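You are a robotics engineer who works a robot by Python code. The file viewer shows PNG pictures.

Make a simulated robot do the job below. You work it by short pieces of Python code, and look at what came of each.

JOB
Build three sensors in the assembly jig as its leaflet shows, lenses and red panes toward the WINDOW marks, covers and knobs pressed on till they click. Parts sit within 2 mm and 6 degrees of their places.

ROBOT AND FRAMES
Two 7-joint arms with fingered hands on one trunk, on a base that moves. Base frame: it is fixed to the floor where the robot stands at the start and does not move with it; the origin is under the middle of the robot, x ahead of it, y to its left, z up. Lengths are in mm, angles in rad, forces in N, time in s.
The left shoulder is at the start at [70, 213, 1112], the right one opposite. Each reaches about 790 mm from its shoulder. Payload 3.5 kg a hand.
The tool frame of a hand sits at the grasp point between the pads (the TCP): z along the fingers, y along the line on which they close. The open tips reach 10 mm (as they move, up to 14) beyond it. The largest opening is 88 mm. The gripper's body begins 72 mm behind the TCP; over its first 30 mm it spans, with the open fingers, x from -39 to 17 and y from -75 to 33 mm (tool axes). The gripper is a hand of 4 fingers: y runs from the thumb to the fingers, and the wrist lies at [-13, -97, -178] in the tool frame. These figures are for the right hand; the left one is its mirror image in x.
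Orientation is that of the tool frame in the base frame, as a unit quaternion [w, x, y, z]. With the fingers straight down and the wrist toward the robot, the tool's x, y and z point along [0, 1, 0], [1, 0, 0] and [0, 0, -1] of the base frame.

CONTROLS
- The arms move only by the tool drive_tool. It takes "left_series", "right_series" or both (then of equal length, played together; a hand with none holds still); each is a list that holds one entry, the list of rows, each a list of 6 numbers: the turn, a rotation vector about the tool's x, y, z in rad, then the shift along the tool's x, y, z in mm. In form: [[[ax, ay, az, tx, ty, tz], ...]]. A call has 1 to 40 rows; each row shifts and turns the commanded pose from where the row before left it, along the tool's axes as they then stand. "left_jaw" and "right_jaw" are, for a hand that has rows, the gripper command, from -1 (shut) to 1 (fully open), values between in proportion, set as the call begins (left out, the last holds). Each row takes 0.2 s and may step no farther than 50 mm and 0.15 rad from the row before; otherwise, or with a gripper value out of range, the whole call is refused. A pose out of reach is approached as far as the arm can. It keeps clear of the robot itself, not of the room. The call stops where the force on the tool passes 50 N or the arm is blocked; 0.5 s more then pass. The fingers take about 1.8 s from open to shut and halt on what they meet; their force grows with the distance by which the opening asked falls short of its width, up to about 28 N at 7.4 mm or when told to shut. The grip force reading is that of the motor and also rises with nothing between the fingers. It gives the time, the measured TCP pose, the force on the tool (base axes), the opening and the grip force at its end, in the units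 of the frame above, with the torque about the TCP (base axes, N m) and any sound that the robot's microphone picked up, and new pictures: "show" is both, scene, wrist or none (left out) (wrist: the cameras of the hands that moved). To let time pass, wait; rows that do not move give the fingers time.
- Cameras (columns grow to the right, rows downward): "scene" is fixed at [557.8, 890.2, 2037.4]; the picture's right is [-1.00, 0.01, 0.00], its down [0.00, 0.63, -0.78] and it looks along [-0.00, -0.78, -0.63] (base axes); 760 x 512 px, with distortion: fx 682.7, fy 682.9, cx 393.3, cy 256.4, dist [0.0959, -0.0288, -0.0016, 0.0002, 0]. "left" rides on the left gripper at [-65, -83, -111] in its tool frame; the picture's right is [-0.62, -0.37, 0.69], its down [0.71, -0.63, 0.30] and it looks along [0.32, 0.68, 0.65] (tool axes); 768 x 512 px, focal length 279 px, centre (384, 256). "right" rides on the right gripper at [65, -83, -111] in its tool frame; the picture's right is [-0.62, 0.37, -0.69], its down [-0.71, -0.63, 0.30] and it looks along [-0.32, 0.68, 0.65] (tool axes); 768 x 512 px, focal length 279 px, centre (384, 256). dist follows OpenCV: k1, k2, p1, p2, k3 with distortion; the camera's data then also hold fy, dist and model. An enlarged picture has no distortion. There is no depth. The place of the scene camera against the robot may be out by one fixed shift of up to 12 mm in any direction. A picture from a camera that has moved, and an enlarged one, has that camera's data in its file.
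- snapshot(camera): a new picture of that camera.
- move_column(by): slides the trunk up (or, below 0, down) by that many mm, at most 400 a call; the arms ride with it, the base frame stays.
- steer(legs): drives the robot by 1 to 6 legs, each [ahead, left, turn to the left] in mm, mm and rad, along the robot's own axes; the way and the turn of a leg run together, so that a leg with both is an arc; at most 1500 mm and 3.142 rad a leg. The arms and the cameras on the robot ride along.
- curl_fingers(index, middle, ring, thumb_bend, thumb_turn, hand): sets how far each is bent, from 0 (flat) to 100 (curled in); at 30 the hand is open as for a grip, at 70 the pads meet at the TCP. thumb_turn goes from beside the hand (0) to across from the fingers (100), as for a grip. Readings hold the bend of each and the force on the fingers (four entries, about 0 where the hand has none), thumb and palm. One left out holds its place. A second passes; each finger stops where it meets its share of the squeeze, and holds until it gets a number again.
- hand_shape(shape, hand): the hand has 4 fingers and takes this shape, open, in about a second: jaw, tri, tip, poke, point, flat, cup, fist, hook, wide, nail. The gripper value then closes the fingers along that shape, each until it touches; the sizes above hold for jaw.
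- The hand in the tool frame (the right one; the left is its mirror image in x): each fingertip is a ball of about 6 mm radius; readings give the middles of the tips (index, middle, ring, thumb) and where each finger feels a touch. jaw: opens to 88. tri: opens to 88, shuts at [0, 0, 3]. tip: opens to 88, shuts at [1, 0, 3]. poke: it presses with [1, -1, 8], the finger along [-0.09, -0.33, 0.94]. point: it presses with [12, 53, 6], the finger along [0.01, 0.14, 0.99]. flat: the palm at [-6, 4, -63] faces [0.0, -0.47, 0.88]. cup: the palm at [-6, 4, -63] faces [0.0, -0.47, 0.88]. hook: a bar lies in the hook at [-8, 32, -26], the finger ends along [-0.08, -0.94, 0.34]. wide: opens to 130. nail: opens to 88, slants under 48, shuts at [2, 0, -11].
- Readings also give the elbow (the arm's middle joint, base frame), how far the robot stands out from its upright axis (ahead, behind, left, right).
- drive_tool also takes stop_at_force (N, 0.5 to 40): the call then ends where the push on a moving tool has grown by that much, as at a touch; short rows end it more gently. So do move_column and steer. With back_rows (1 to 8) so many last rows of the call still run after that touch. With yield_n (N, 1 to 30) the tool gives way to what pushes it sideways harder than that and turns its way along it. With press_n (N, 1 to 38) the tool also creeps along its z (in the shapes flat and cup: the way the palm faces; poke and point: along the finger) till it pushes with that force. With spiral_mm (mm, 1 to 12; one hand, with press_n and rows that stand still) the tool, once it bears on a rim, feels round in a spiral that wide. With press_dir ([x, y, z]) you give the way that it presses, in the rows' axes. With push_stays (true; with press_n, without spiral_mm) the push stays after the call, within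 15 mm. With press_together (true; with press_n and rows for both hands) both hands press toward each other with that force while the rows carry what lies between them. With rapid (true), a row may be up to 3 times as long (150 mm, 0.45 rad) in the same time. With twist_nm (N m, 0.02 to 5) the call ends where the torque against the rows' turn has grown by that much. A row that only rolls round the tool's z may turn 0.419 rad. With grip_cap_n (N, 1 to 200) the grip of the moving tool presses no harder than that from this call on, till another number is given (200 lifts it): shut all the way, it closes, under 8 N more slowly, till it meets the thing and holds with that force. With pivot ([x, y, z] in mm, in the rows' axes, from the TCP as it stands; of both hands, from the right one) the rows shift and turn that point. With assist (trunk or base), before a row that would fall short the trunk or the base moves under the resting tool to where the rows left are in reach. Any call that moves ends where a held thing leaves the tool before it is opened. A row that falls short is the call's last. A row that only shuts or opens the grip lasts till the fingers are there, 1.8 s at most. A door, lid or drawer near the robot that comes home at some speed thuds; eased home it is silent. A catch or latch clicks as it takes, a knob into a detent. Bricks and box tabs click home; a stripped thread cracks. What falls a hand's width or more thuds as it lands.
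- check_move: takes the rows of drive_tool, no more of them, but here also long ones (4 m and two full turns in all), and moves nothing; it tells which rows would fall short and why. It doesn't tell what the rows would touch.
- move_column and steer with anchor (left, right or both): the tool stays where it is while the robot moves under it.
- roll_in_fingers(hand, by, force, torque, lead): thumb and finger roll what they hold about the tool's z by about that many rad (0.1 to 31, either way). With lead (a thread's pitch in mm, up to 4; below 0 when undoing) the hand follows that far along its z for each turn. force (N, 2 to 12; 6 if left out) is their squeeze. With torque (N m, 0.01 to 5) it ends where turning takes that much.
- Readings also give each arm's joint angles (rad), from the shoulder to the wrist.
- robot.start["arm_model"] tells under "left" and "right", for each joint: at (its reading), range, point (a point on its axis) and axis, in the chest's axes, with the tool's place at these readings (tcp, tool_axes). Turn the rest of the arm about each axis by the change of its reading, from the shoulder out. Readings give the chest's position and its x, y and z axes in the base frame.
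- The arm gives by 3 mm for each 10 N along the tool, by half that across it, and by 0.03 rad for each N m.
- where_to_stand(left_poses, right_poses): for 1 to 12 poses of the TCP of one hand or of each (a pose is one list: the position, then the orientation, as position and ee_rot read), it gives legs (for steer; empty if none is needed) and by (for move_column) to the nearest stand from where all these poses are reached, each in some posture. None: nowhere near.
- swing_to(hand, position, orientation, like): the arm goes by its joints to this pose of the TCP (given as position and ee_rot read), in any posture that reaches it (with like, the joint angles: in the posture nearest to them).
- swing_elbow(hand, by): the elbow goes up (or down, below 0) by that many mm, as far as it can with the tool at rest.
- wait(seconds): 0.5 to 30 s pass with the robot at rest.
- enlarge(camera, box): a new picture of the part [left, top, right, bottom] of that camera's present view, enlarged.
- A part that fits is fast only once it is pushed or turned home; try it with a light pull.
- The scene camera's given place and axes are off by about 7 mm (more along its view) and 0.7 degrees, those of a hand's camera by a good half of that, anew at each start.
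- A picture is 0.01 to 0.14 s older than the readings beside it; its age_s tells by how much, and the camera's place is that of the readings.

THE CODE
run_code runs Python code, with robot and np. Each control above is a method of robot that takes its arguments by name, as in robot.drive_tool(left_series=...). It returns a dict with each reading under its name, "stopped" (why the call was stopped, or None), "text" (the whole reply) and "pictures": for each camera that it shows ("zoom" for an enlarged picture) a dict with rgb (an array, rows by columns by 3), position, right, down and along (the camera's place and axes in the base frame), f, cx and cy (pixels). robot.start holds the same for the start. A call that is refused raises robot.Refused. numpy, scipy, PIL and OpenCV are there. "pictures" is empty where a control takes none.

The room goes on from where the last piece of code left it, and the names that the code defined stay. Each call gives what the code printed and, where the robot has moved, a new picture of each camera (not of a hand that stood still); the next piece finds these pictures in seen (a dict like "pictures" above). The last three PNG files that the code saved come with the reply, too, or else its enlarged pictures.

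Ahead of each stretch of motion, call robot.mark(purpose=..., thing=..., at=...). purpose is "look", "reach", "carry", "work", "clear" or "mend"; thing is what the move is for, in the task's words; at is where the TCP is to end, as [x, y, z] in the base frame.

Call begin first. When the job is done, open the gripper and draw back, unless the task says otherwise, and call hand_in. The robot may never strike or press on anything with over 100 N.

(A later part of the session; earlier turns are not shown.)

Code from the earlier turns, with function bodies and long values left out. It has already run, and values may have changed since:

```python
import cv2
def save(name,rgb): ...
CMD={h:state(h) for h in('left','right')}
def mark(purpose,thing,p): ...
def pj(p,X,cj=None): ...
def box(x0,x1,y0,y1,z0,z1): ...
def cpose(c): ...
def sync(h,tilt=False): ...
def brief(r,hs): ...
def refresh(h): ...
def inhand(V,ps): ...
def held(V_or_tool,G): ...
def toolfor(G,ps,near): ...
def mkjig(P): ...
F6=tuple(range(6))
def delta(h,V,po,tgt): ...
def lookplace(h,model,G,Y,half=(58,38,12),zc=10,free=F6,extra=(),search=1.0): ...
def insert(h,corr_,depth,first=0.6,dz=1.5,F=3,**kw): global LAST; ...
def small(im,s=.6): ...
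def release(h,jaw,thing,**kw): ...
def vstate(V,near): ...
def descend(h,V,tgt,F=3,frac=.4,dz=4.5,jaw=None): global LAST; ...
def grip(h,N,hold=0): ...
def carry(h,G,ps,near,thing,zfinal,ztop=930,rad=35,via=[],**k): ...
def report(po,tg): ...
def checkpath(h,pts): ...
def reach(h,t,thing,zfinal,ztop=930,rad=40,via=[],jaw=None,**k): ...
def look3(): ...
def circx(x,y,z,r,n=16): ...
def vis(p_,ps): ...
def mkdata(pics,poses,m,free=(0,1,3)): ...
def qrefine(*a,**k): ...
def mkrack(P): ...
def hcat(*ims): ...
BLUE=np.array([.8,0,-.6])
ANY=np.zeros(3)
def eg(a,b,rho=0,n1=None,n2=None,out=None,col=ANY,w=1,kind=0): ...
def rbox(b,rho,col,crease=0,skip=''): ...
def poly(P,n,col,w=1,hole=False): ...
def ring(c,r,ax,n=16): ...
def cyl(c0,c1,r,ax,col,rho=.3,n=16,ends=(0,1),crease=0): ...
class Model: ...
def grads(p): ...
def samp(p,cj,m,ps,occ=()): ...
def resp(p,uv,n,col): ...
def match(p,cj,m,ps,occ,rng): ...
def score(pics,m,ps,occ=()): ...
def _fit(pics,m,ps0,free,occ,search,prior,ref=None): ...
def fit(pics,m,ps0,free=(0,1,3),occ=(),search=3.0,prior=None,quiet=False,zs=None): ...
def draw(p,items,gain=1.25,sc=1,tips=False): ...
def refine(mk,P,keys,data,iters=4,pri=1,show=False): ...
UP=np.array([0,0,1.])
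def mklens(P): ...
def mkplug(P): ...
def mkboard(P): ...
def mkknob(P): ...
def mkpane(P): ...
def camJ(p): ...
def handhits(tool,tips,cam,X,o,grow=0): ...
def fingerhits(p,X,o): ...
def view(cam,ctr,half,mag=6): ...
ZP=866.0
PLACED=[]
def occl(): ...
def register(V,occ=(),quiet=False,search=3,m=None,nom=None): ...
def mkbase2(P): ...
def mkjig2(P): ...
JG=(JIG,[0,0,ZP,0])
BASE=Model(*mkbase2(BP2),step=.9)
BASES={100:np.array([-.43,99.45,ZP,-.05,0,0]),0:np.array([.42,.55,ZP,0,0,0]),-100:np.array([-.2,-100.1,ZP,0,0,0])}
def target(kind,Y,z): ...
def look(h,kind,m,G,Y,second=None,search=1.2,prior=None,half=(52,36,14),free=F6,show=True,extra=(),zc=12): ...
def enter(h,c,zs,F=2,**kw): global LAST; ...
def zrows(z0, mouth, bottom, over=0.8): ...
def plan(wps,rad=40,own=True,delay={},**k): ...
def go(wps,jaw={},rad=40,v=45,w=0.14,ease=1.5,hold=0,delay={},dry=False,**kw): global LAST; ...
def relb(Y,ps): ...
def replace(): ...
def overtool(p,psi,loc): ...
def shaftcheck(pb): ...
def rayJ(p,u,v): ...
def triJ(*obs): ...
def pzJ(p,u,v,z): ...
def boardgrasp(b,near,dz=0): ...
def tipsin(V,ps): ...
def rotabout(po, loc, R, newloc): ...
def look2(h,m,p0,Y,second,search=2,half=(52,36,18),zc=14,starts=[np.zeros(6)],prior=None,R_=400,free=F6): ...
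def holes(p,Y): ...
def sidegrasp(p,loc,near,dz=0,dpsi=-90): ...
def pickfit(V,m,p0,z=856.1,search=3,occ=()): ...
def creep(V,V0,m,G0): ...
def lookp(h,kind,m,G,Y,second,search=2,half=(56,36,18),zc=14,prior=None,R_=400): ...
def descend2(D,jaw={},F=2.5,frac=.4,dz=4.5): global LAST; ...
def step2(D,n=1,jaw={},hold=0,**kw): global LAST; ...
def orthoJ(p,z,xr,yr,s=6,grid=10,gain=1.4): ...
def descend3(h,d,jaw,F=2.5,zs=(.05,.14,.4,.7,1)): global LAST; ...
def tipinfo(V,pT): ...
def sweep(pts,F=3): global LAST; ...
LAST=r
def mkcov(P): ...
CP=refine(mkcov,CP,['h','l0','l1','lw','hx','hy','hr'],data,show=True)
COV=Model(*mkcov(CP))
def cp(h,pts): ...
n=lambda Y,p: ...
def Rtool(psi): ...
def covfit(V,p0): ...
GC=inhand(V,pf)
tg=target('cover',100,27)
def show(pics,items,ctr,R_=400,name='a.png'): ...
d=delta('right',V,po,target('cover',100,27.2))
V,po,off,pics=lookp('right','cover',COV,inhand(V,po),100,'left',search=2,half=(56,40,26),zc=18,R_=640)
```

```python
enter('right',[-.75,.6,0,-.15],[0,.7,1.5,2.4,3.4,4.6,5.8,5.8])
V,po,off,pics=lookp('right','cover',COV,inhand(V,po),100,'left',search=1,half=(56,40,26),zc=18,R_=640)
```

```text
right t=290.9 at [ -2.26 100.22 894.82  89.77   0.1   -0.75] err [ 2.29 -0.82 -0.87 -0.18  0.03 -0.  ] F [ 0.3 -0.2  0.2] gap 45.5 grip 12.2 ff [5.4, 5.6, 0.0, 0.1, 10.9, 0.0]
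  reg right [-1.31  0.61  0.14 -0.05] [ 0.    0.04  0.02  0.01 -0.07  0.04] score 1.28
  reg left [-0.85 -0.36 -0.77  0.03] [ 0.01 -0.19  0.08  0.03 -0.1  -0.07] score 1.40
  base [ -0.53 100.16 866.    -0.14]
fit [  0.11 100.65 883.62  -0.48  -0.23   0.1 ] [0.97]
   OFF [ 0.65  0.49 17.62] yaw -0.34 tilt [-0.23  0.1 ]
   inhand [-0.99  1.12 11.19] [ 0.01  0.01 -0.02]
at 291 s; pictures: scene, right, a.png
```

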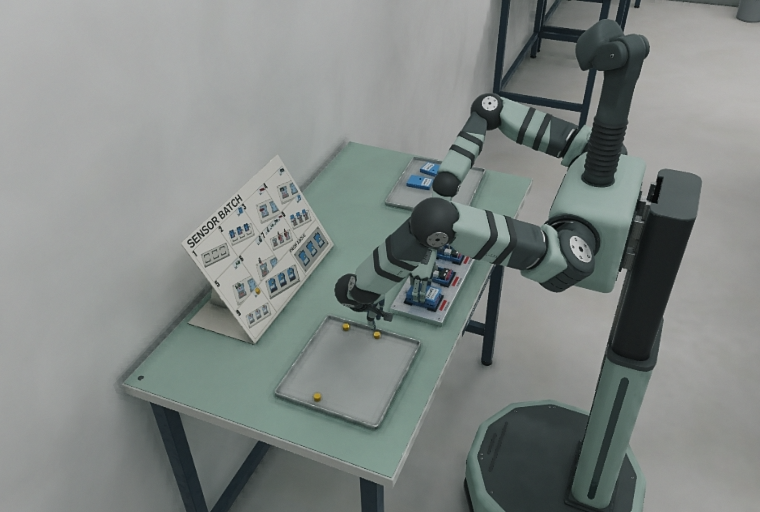

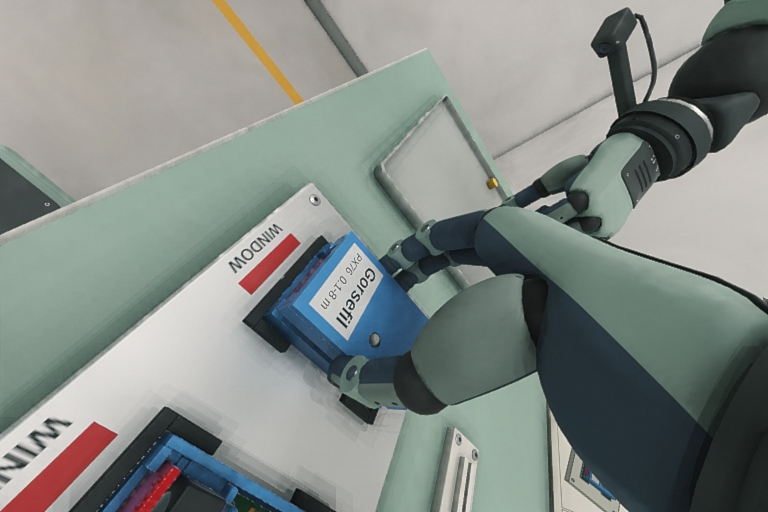

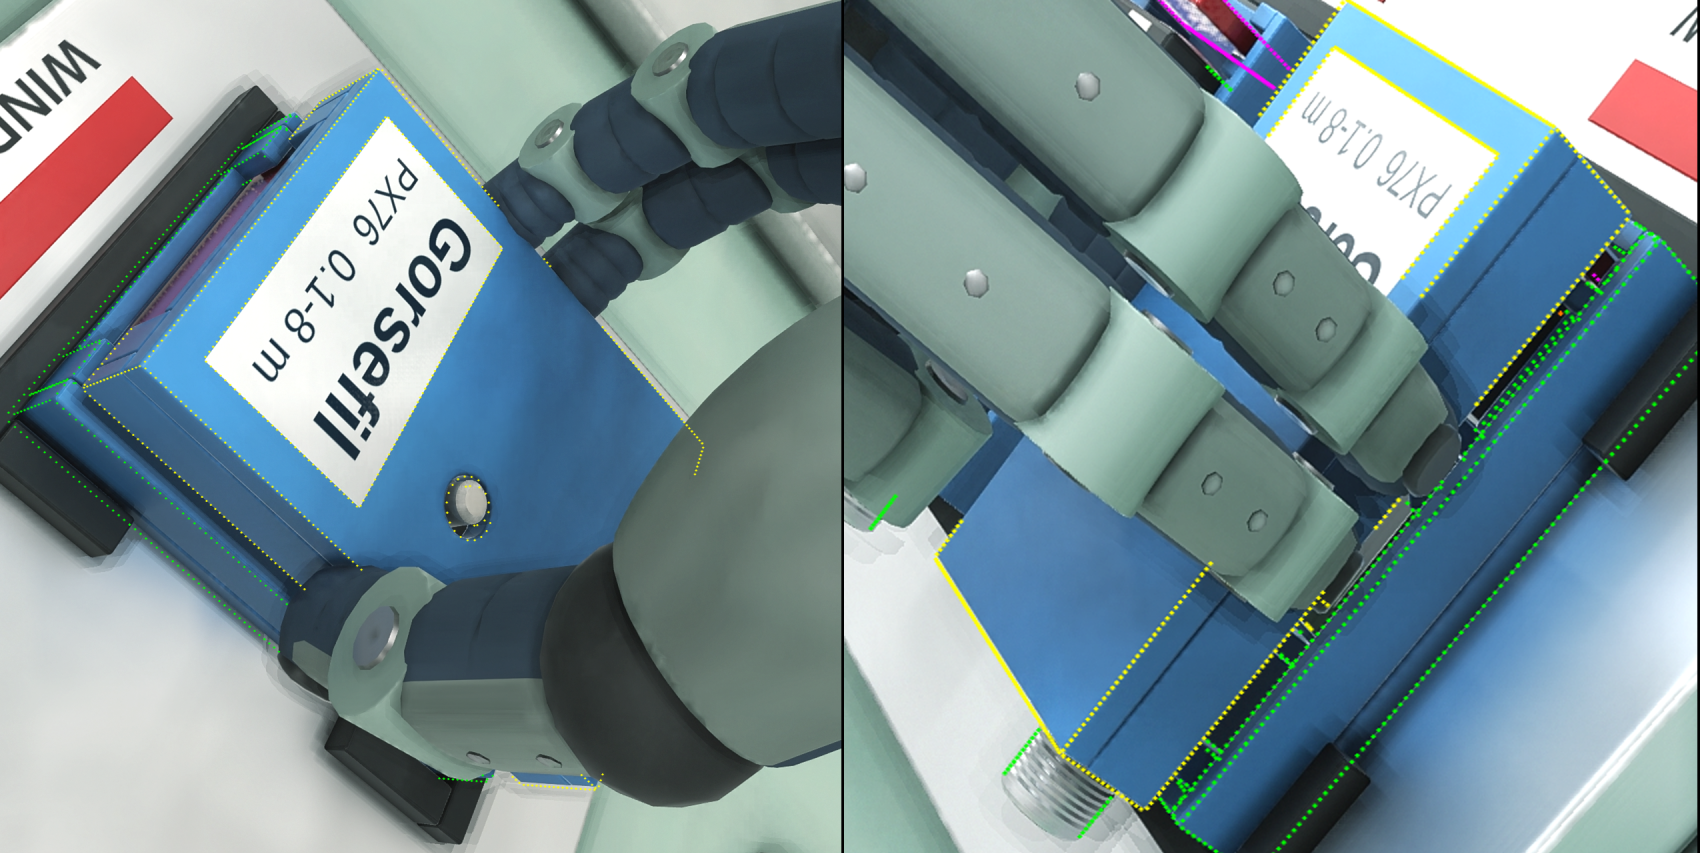

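```python
mark('work','cover',np.r_[po[:2],ZP+24])
r=enter('right',[-.4,-.3,0,.2],[0,.5,1.1,1.7,2.3,3,3.7,4.4,5,5.6,6.2],F=3); print(r['text'][-400:] if r['stopped'] else '')
V,po,off,pics=lookp('right','cover',COV,inhand(V,po),100,'left',search=1,half=(56,40,26),zc=18,R_=640)
```

```text
right t=293.4 at [ -1.75  99.65 891.31  90.3    0.14  -0.78] err [ 3.2  -1.1   1.81  0.15  0.07 -0.04] F [-0.06  0.95  0.2 ] gap 45.9 grip 11.6 ff [5.2, 6.7, 0.0, 0.0, 11.6, 0.1]
STOPPED stopped in row 10 (right hand): the force on 
wn, up): [-743.0, 97.0]
robot x, y, heading: [81.7, -327.1, -0.403]
stands out: [518.0, 265.0, 450.0, 286.0]
chest position: [85.9, -330.7, 1179.9]
chest axes: [[0.921, -0.3895, -0.0035], [0.3895, 0.921, -0.0013], [0.0037, -0.0002, 1.0]]
stopped in row 10 (right hand): the force on the tool changed by as much as was asked; the commanded pose now lies on the row's line, as far along as the tool got
  reg right [-1.32  1.5  -0.56  0.03] [-0.11 -0.06  0.32 -0.04 -0.12 -0.02] score 1.33
  reg left [-0.87 -0.43 -0.72  0.03] [ 0.02 -0.14  0.1   0.03 -0.1  -0.06] score 1.39
  base [ -0.1  100.02 866.    -0.94]
fit [  0.6   99.45 880.35  -0.66  -0.29  -0.1 ] [0.98]
   OFF [ 0.7  -0.57 14.35] yaw 0.28 tilt [-0.29 -0.1 ]
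   inhand [-0.79  1.3  11.41] [-0.06 -0.22 -0.69]
at 293 s; pictures: scene, right, a.png
```

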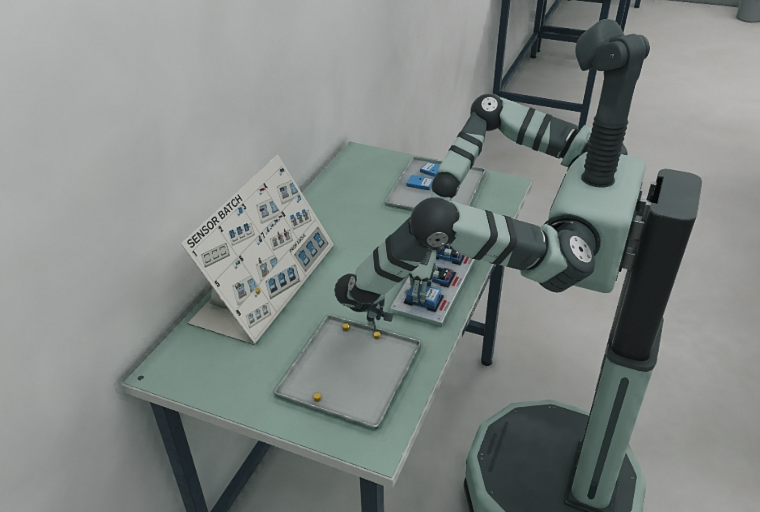

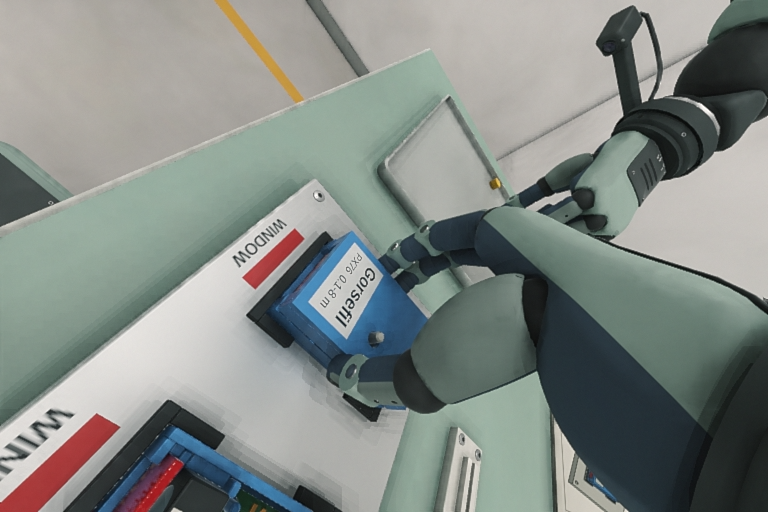

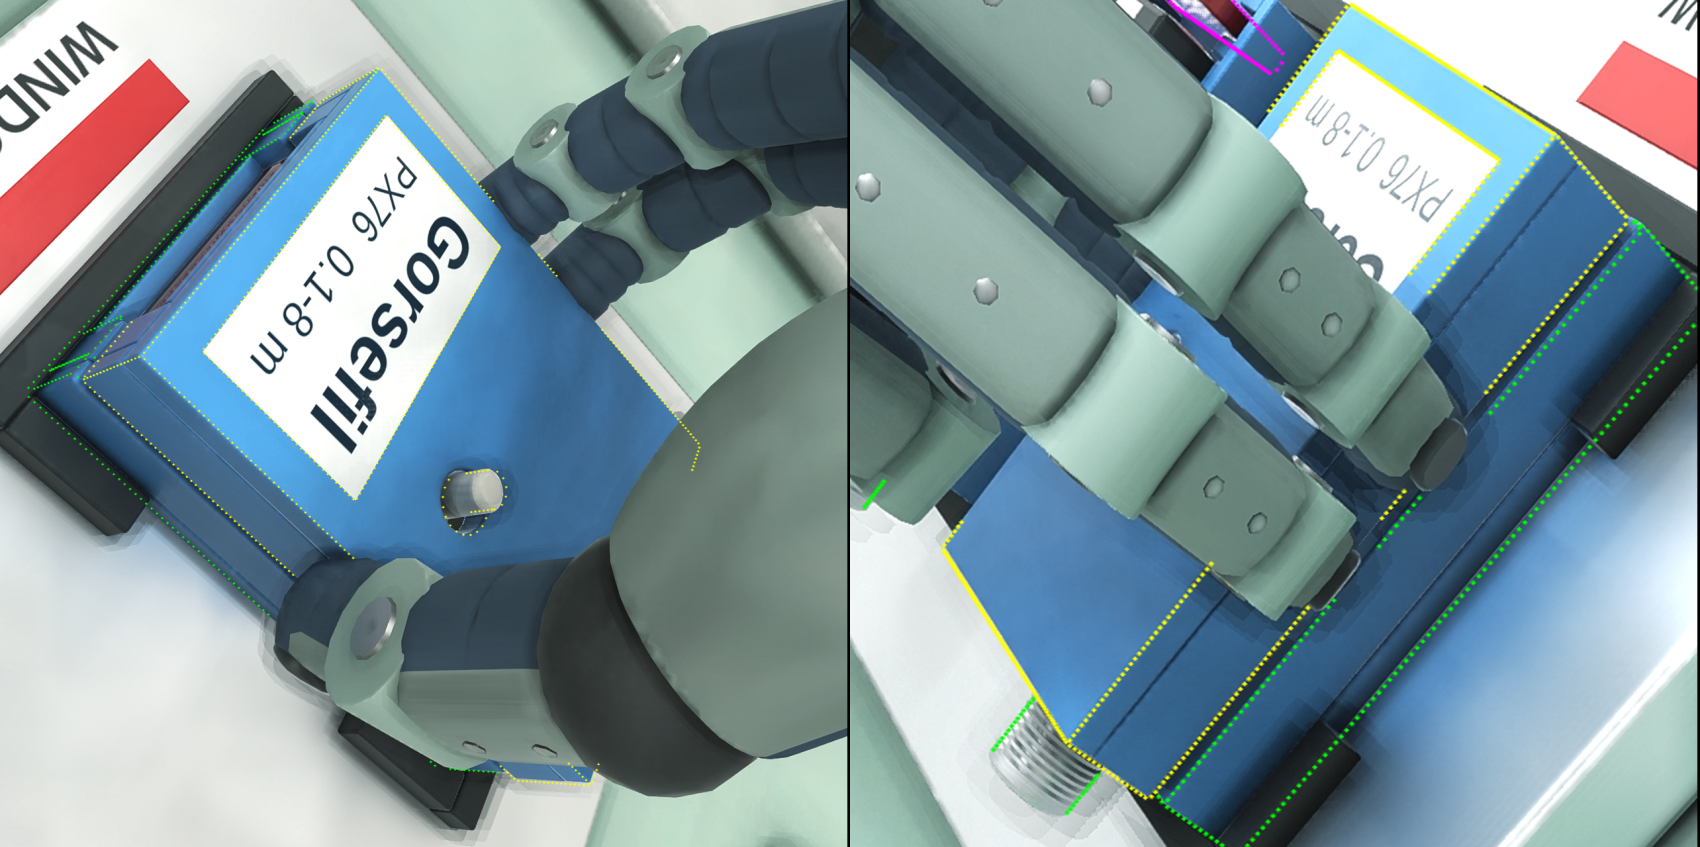

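```python
def press(h,N,n=7,**kw):
    global LAST
    r=robot.drive_tool(**{h+'_series':[[[0.]*6]*n]},press_n=N,**kw); LAST=r; brief(r,[h]); print('  mean',r.get(h+'_mean force'),r[h+'_fingertips'],r.get(h+'_touch')); return r
G0=inhand(V,po)
r=press('right',16,grip_cap_n=24)
V,po,off,pics=lookp('right','cover',COV,G0,100,'left',search=2,half=(56,40,26),zc=18,R_=640)
```

```text
right t=295.0 at [ -2.22 100.8  887.86  90.23  -0.4   -0.93] err [ 2.73  0.05 -1.64  0.08 -0.47 -0.18] F [ 0.12 -1.35 15.8 ] gap 40.5 grip 24.3 ff [11.6, 12.4, 0.1, 0.0, 25.7, 0.0]
heard: snap
  mean [-1.0, -1.46, 12.14] [[7.6, 28.5, 2.4], [-8.6, 28.7, 3.4], [-21.7, -4.0, -55.0], [-0.3, -30.0, 2.1]] [[7.6, 24.6, 2.8], [-8.7, 24.9, 1.9], None, [-0.4, -27.3, 2.2]]
  reg right [-1.25  0.89 -0.06 -0.03] [-0.03 -0.01  0.08 -0.01 -0.03 -0.01] score 1.16
  reg left [-0.54 -1.33  0.99 -0.05] [ 0.04 -0.19  0.13  0.03 -0.13  0.01] score 1.37
  base [  0.09 100.29 866.    -0.07]
fit [  0.11 100.36 878.68   0.1    0.14   0.82] [0.93]
   OFF [ 0.02  0.07 12.68] yaw 0.16 tilt [0.14 0.82]
   inhand [-0.99  0.38  9.24] [-0.03  1.07  0.78]
at 295 s; pictures: scene, right, a.png
```

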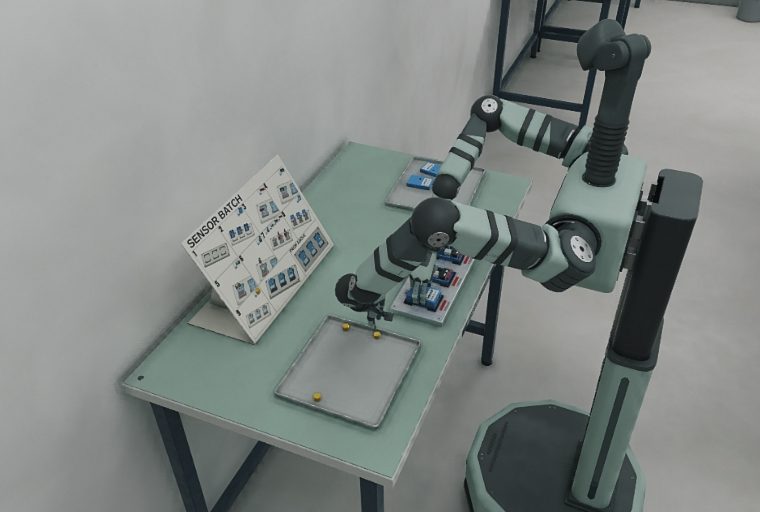

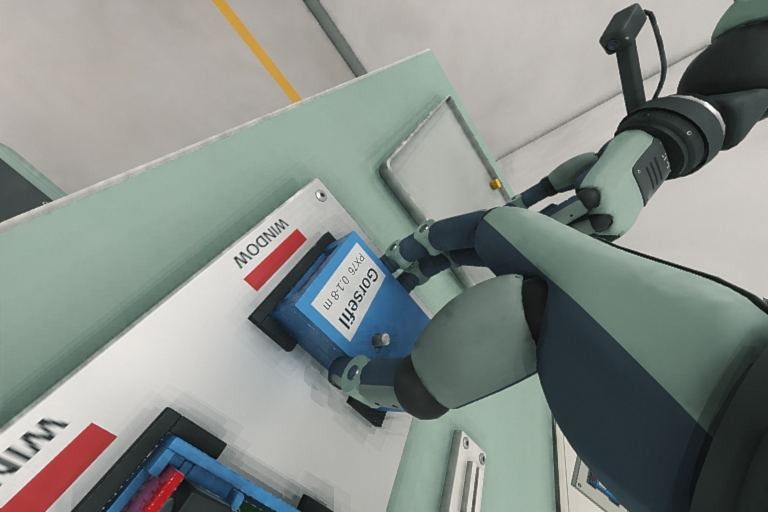

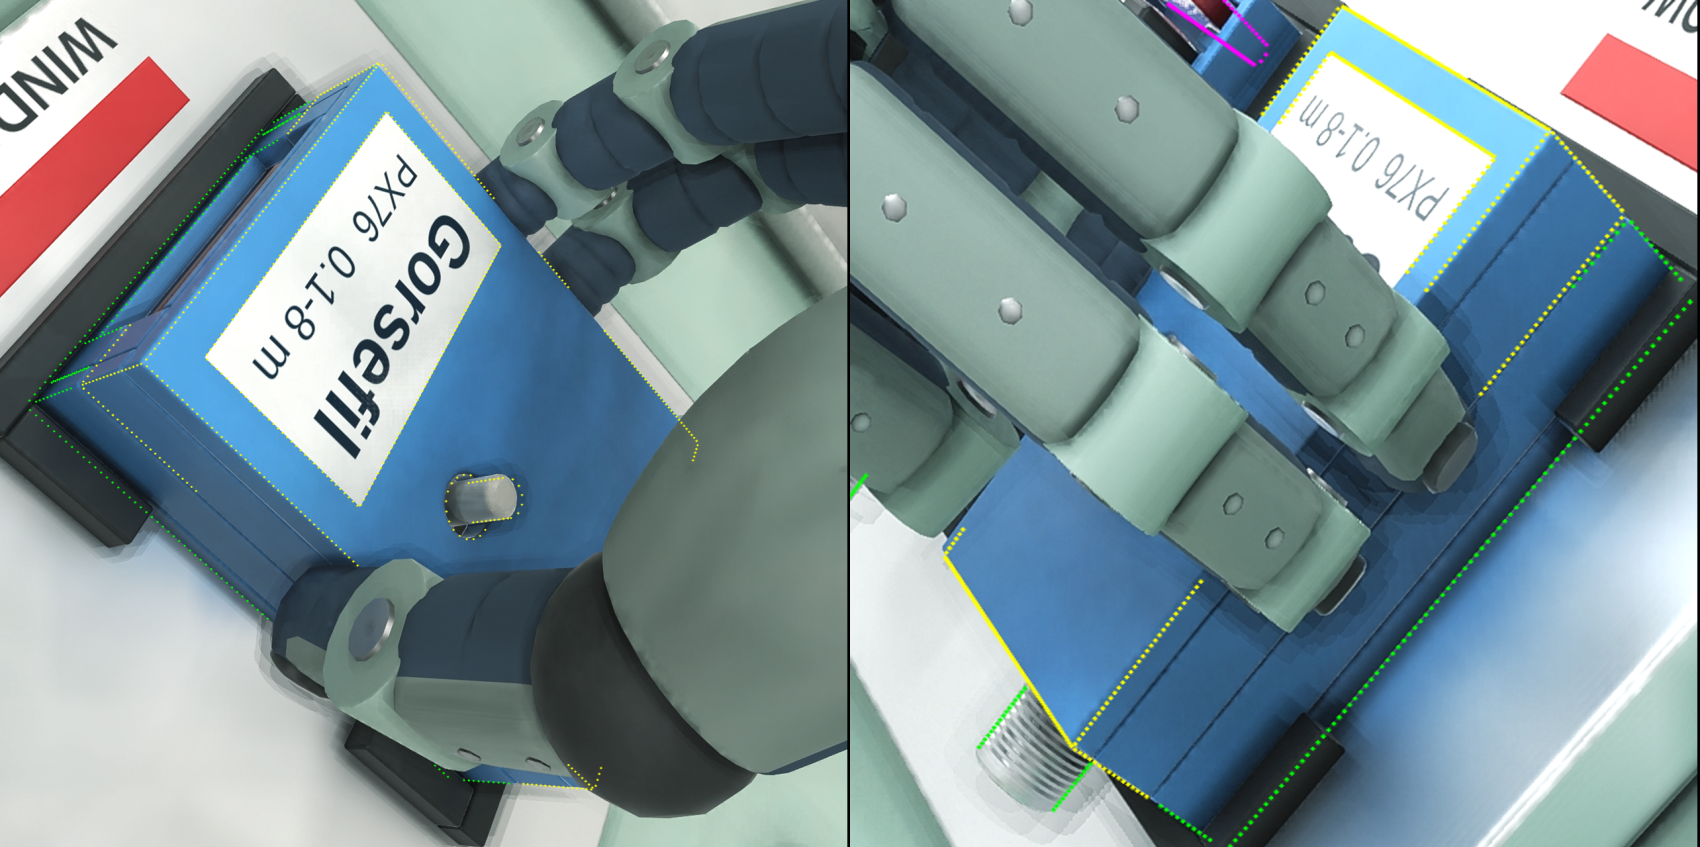

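```python
def up(V,k=2,g=1.8): return cv2.resize(np.clip(V['rgb']*g,0,255).astype(np.uint8),None,fx=k,fy=k,interpolation=cv2.INTER_CUBIC)
A=view('left',[0,126,ZP+13],(42,4,14),6); B=view('right',[-25,100,ZP+13],(16,30,14),6)
save('a.png',up(A,2,2.0)); save('b.png',up(B,1,2.0)); print(LAST['right_wrist_force'],LAST['time_s'])
```

```text
[-0.4, -1.3, 15.8] 295.0
at 295 s; pictures: a.png, b.png
```

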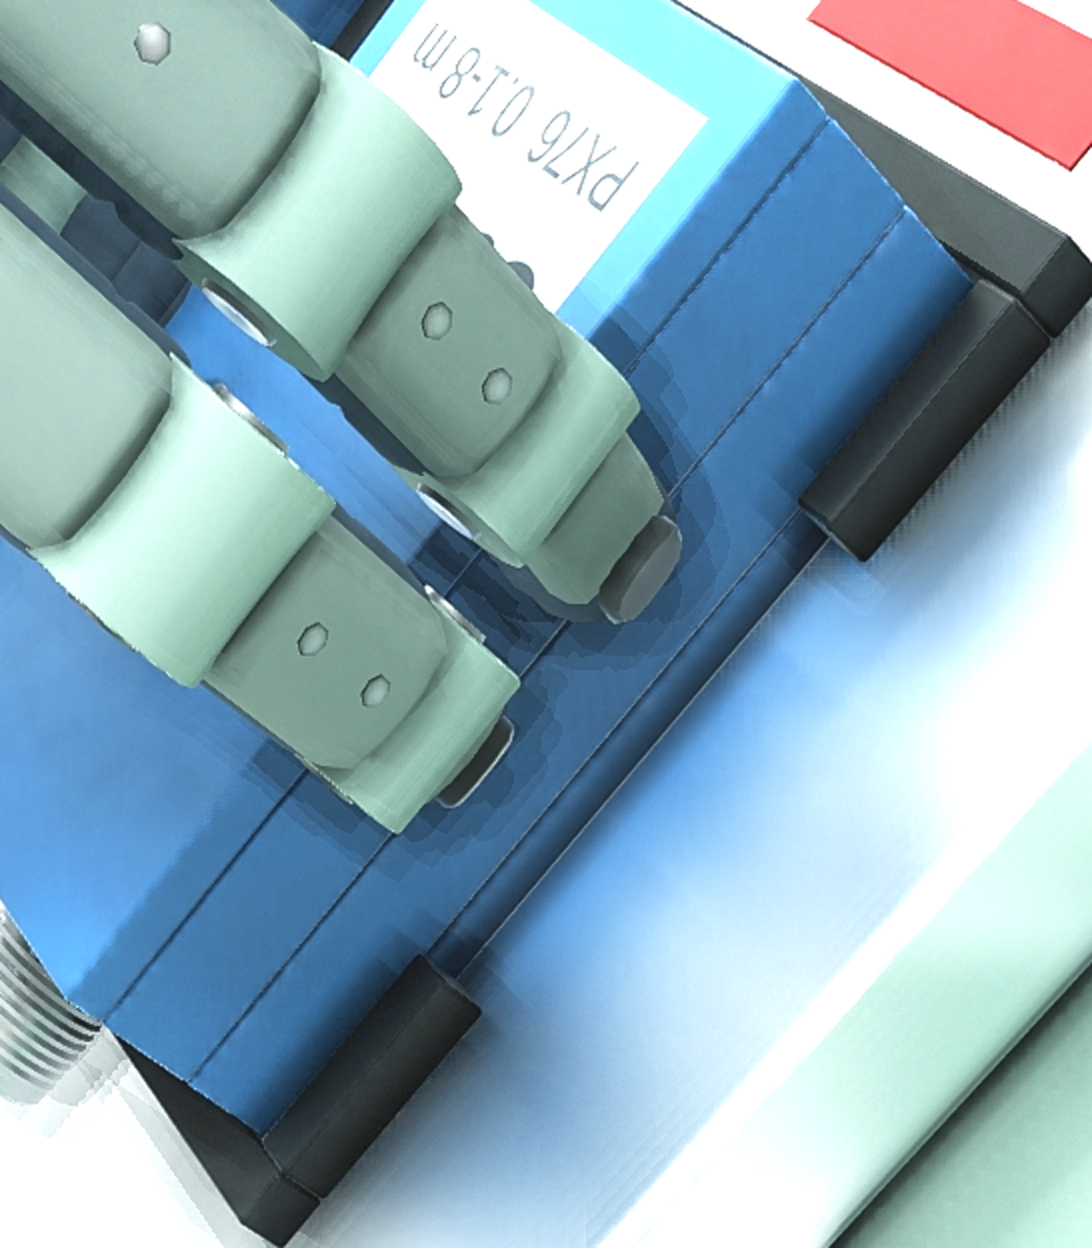

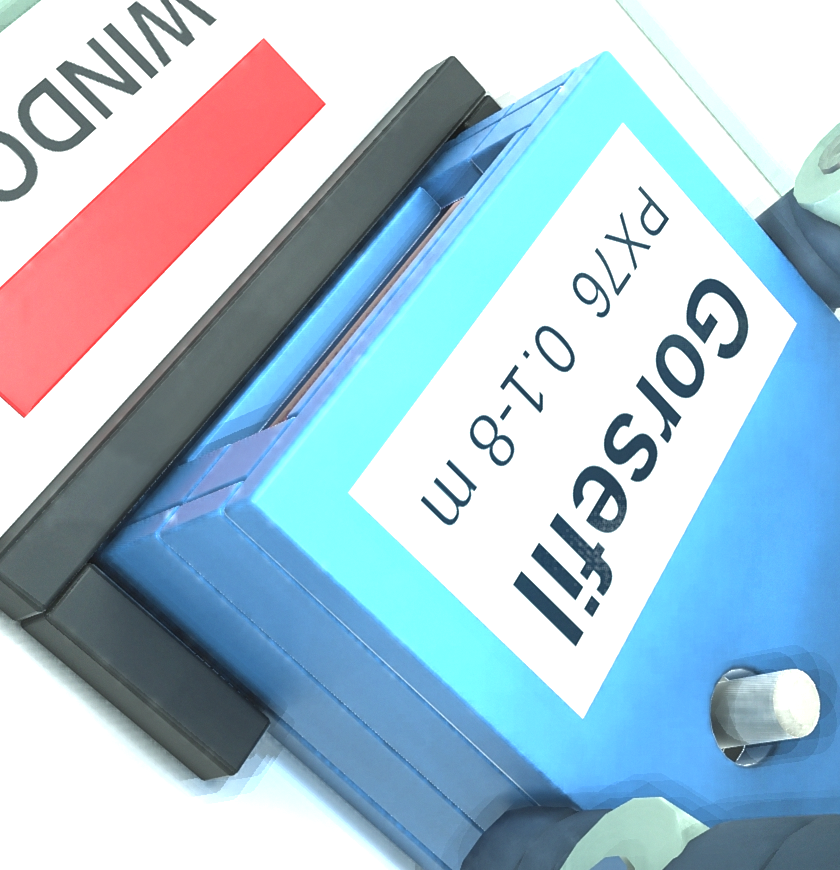

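```python
def mksen():
    B=box(-38,38,-26,26,0,25.4); g=type('o',(),CP); E=rbox(B,.15,ANY,.4)
    E+=poly([(x,y,25.45) for x,y in((g.l0,-g.lw),(g.l1,-g.lw),(g.l1,g.lw),(g.l0,g.lw))],UP,-BLUE)
    return [B],E
SEN=Model(*mksen())
def looksen(h,Y,second,z=0):
    V=view(h,[-6,Y,ZP+16],(56,40,26),6); oc=occl()+[(SEN,np.r_[BASES[Y][:2],ZP+z,0,0,0])]; pics=[register(V,oc,quiet=True),register(view(second,[-6,Y,ZP+16],(59,44,28),6),oc,quiet=True)]
    oo=[JG]+[(SEN,b) for y,b in BASES.items() if y!=Y]
    p=fit(pics,SEN,BASES[Y]+[0,0,z,0,0,0],free=F6,search=2,occ=oo); show(pics,[(SEN,p)],p+[0,0,12,0,0,0],640); return V,p,pics
sync('right',True); mark('work','cover',CMD['right'][:3]+[0,0,3])
r=enter('right',[0,0,0],[-1,-2,-3,-4,-4],F=25)
V,ps,pics=looksen('right',100,'left',2)
```

```text
right t=296.3 at [ -2.5   99.83 889.84  90.15  -0.09  -1.05] err [-0.28 -0.97 -2.02 -0.09  0.31 -0.12] F [-0.18 -0.61  7.  ] gap 40.5 grip 24.2 ff [11.9, 12.5, 0.0, 0.1, 24.4, 0.0]
fit [  0.14 100.52 866.35   0.27  -0.04   0.66] score [0.6  0.98 0.52]
at 296 s; pictures: scene, a.png
```

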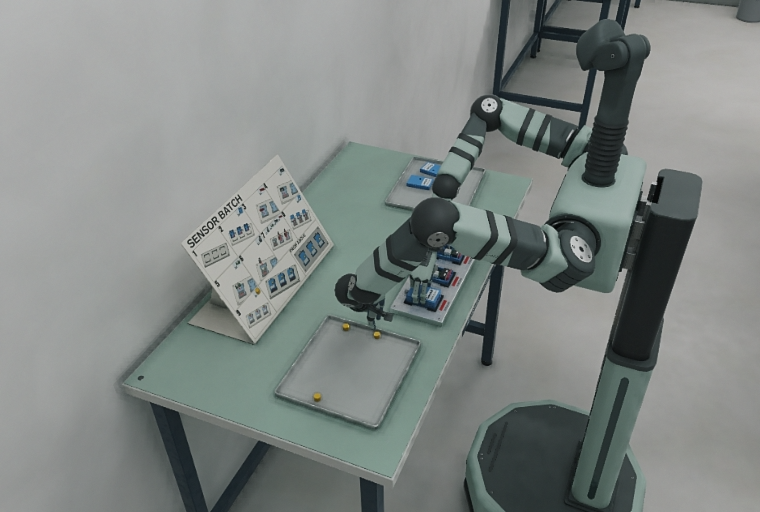

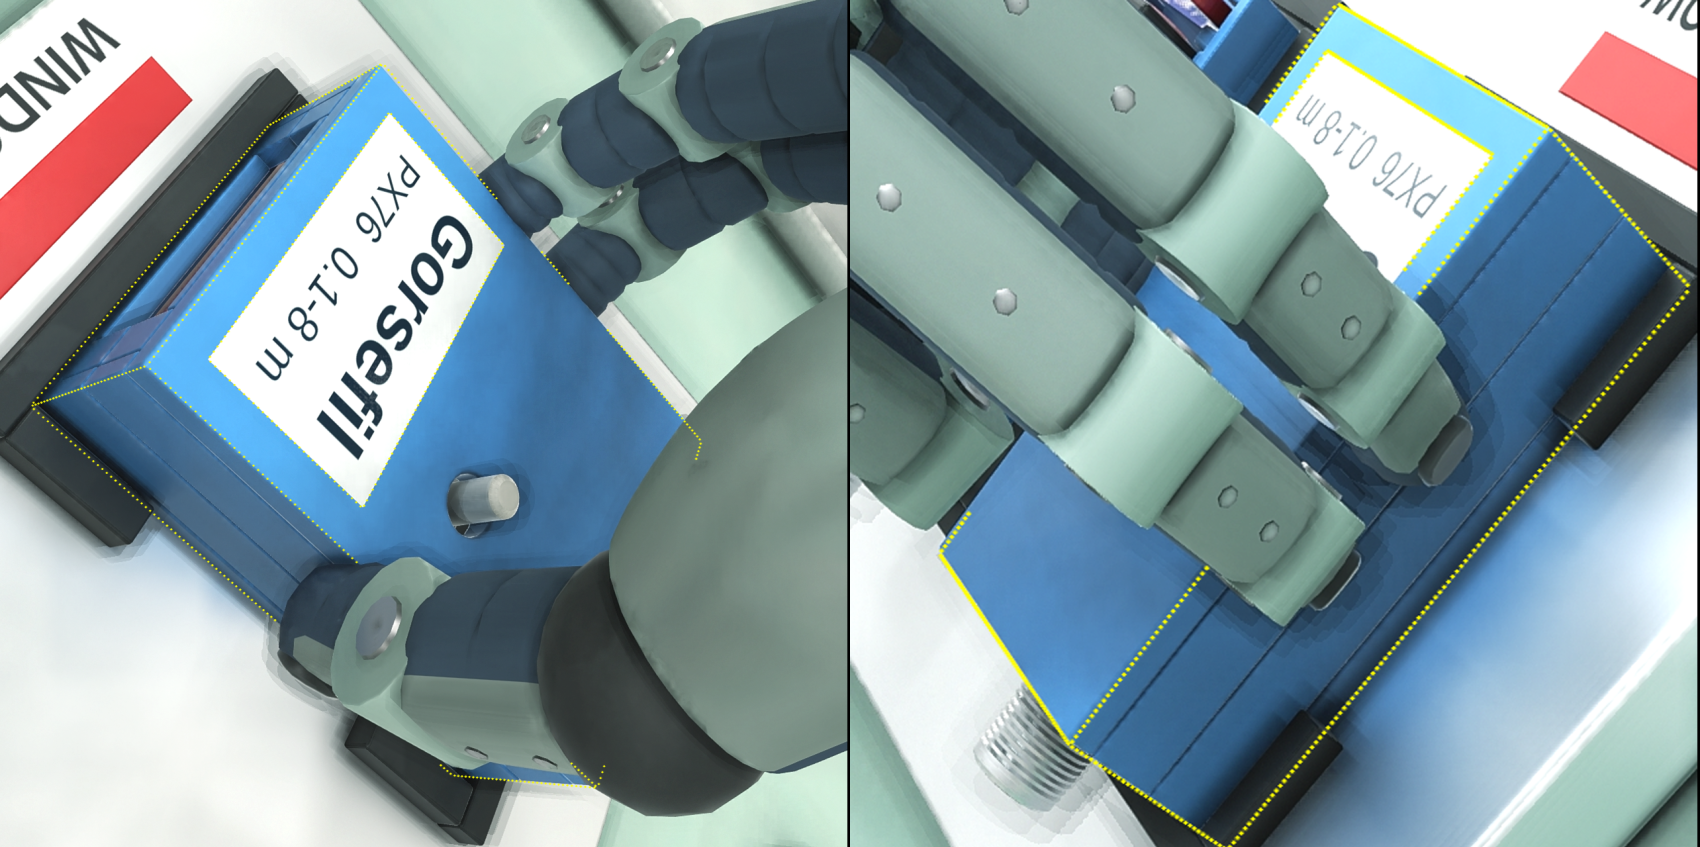

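```python
r=enter('right',[0,0,0],[-1.5,-3,-4.5,-6,-6],F=25)
V,ps,pics=looksen('right',100,'left',2.5)
```

```text
right t=297.4 at [ -1.92  99.56 889.36  90.3    0.08  -0.93] err [ 0.3  -1.24 -8.5   0.06  0.48 -0.  ] F [0.01 1.3  0.4 ] gap 40.9 grip 24.4 ff [11.6, 12.4, 0.1, 0.1, 22.6, 0.0]
fit [ -0.32  99.88 866.44  -0.32  -0.04   0.63] score [0.57 0.95 0.48]
at 297 s; pictures: scene, a.png
```

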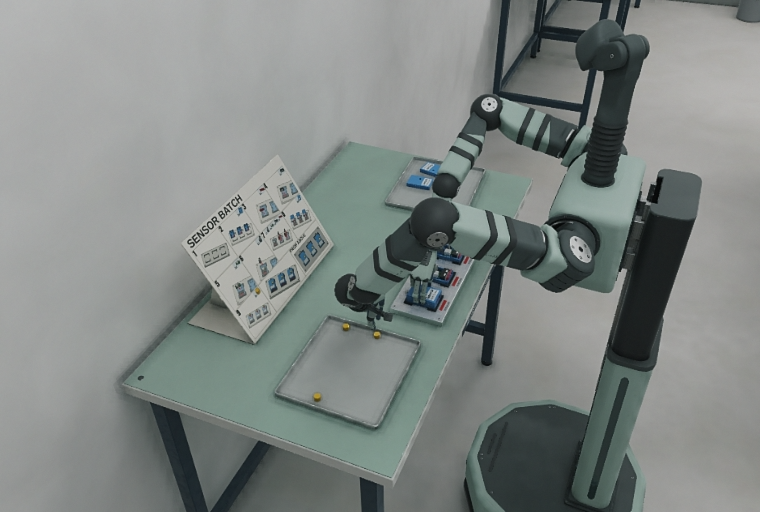

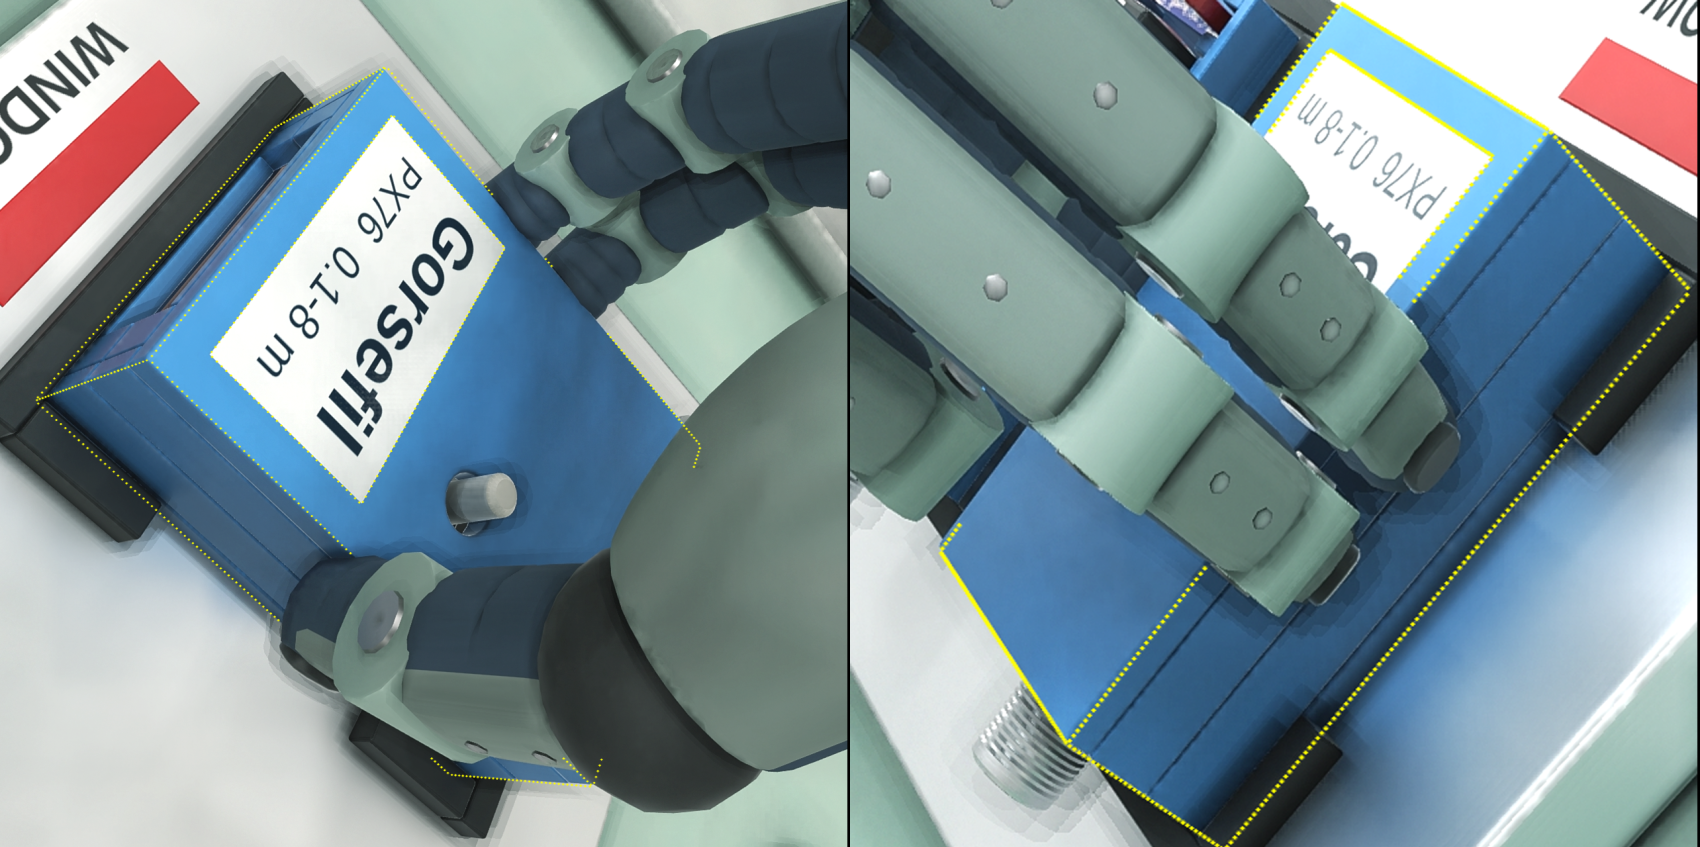

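```python
r=enter('right',[0,0,0],[-1.5,-3,-3.8,-3.8],F=10)
V,ps,pics=looksen('right',100,'left',2.0)
```

```text
right t=298.4 at [ -2.32  99.46 894.62  90.31   0.09  -1.  ] err [-0.1  -1.34 -7.04  0.08  0.49 -0.07] F [-0.03  1.39 -2.1 ] gap 40.8 grip 23.6 ff [11.6, 11.8, 0.0, 0.1, 22.8, 0.0]
fit [ -0.21  99.75 870.13  -0.1   -0.27   0.96] score [0.58 0.49 0.97]
at 298 s; pictures: scene, right, a.png
```

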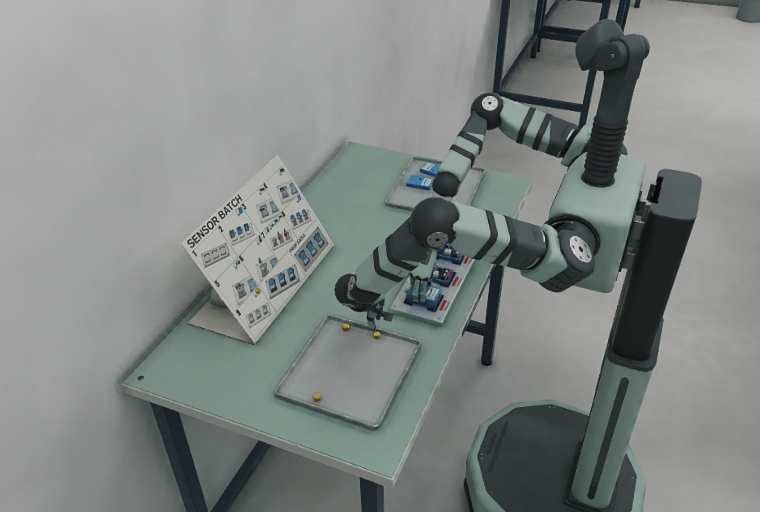

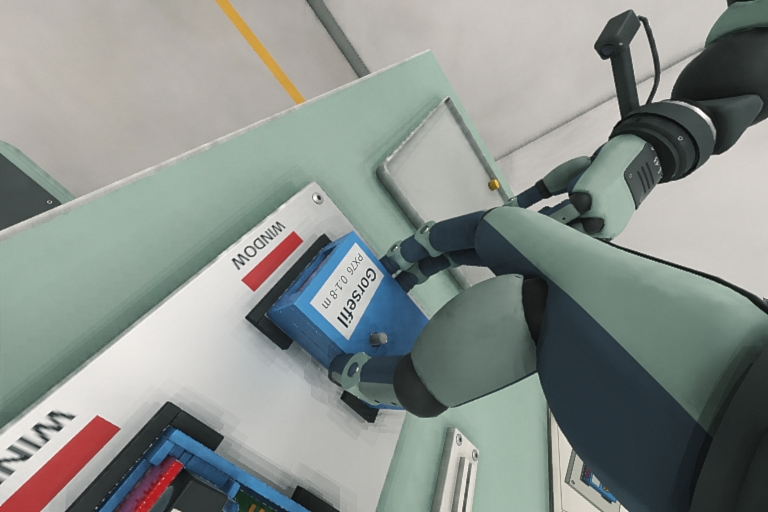

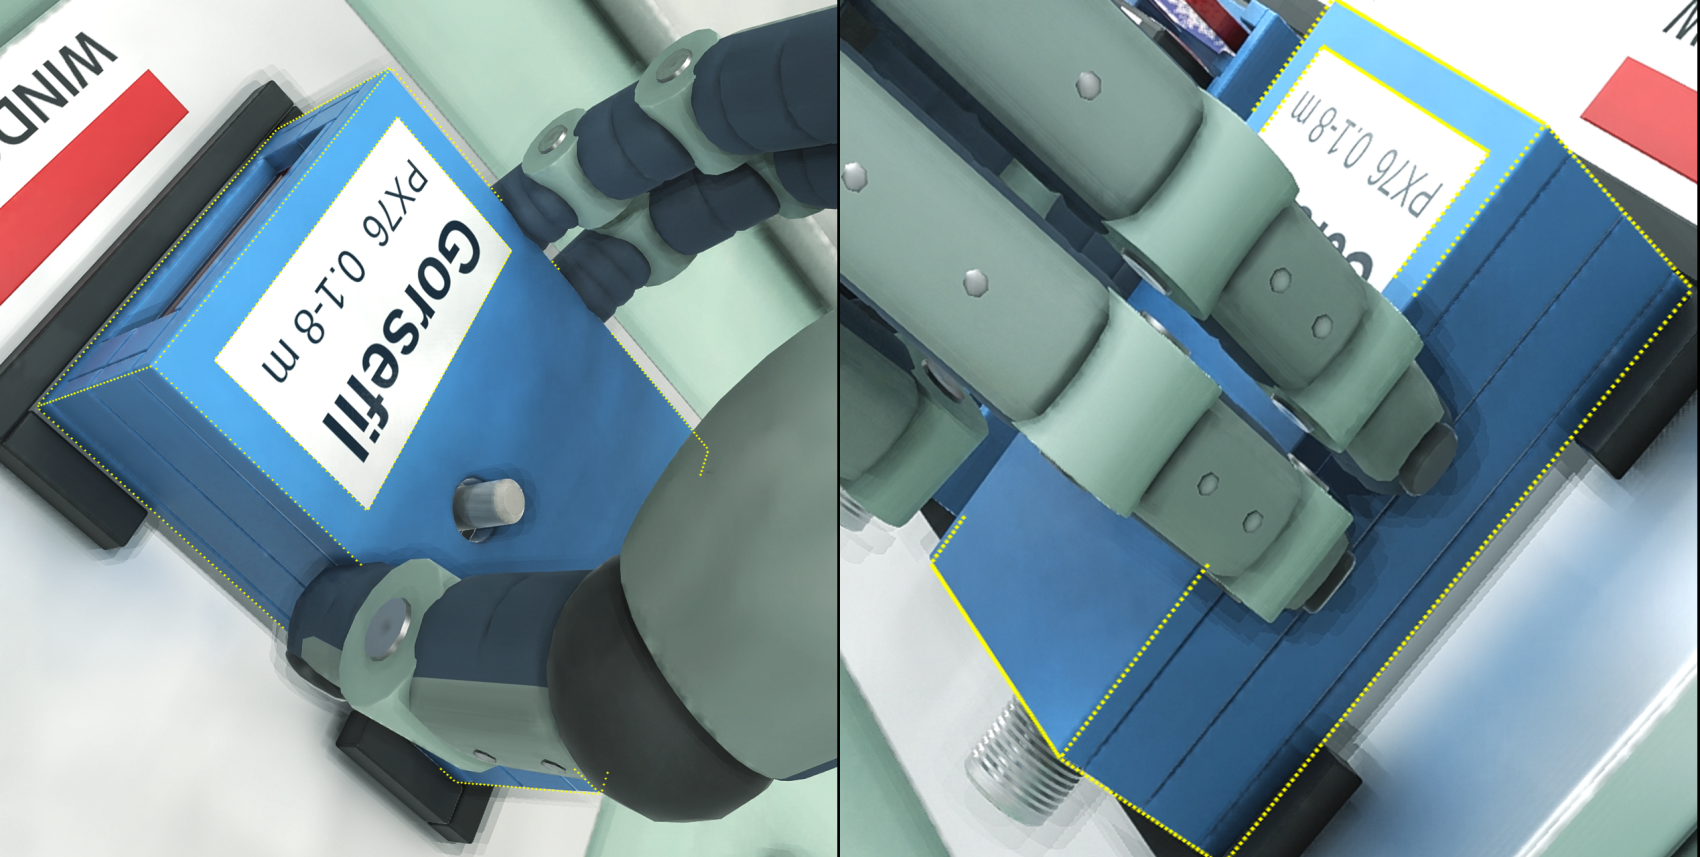

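```python
r=enter('right',[0,0,0],[1.2,2.4,3.4,4.2,4.8],F=4)
release('right',60,'cover',hold=2,grip_cap_n=12)
V,ps,pics=looksen('right',100,'left',0)
```

```text
right t=299.7 at [ -3.32  99.43 890.22  90.19   0.09  -0.91] err [-1.1  -1.37 -6.64 -0.05  0.49  0.02] F [ 0.12 -0.82  3.  ] gap 40.4 grip 24.0 ff [11.7, 11.5, 0.0, 0.1, 23.7, 0.0]
right t=301.4 at [ -1.11 100.12 888.42  90.24   0.12  -0.95] err [ 1.11 -0.68 -8.43  0.    0.52 -0.03] F [ 0.08 -0.18  0.3 ] gap 60.2 grip 0.1 ff [0.0, 0.0, 0.1, 0.1, 0.1, 0.1]
fit [  0.09  99.84 866.43  -0.39  -0.     0.71] score [0.99 0.63 0.72]
at 301 s; pictures: scene, right, a.png
```

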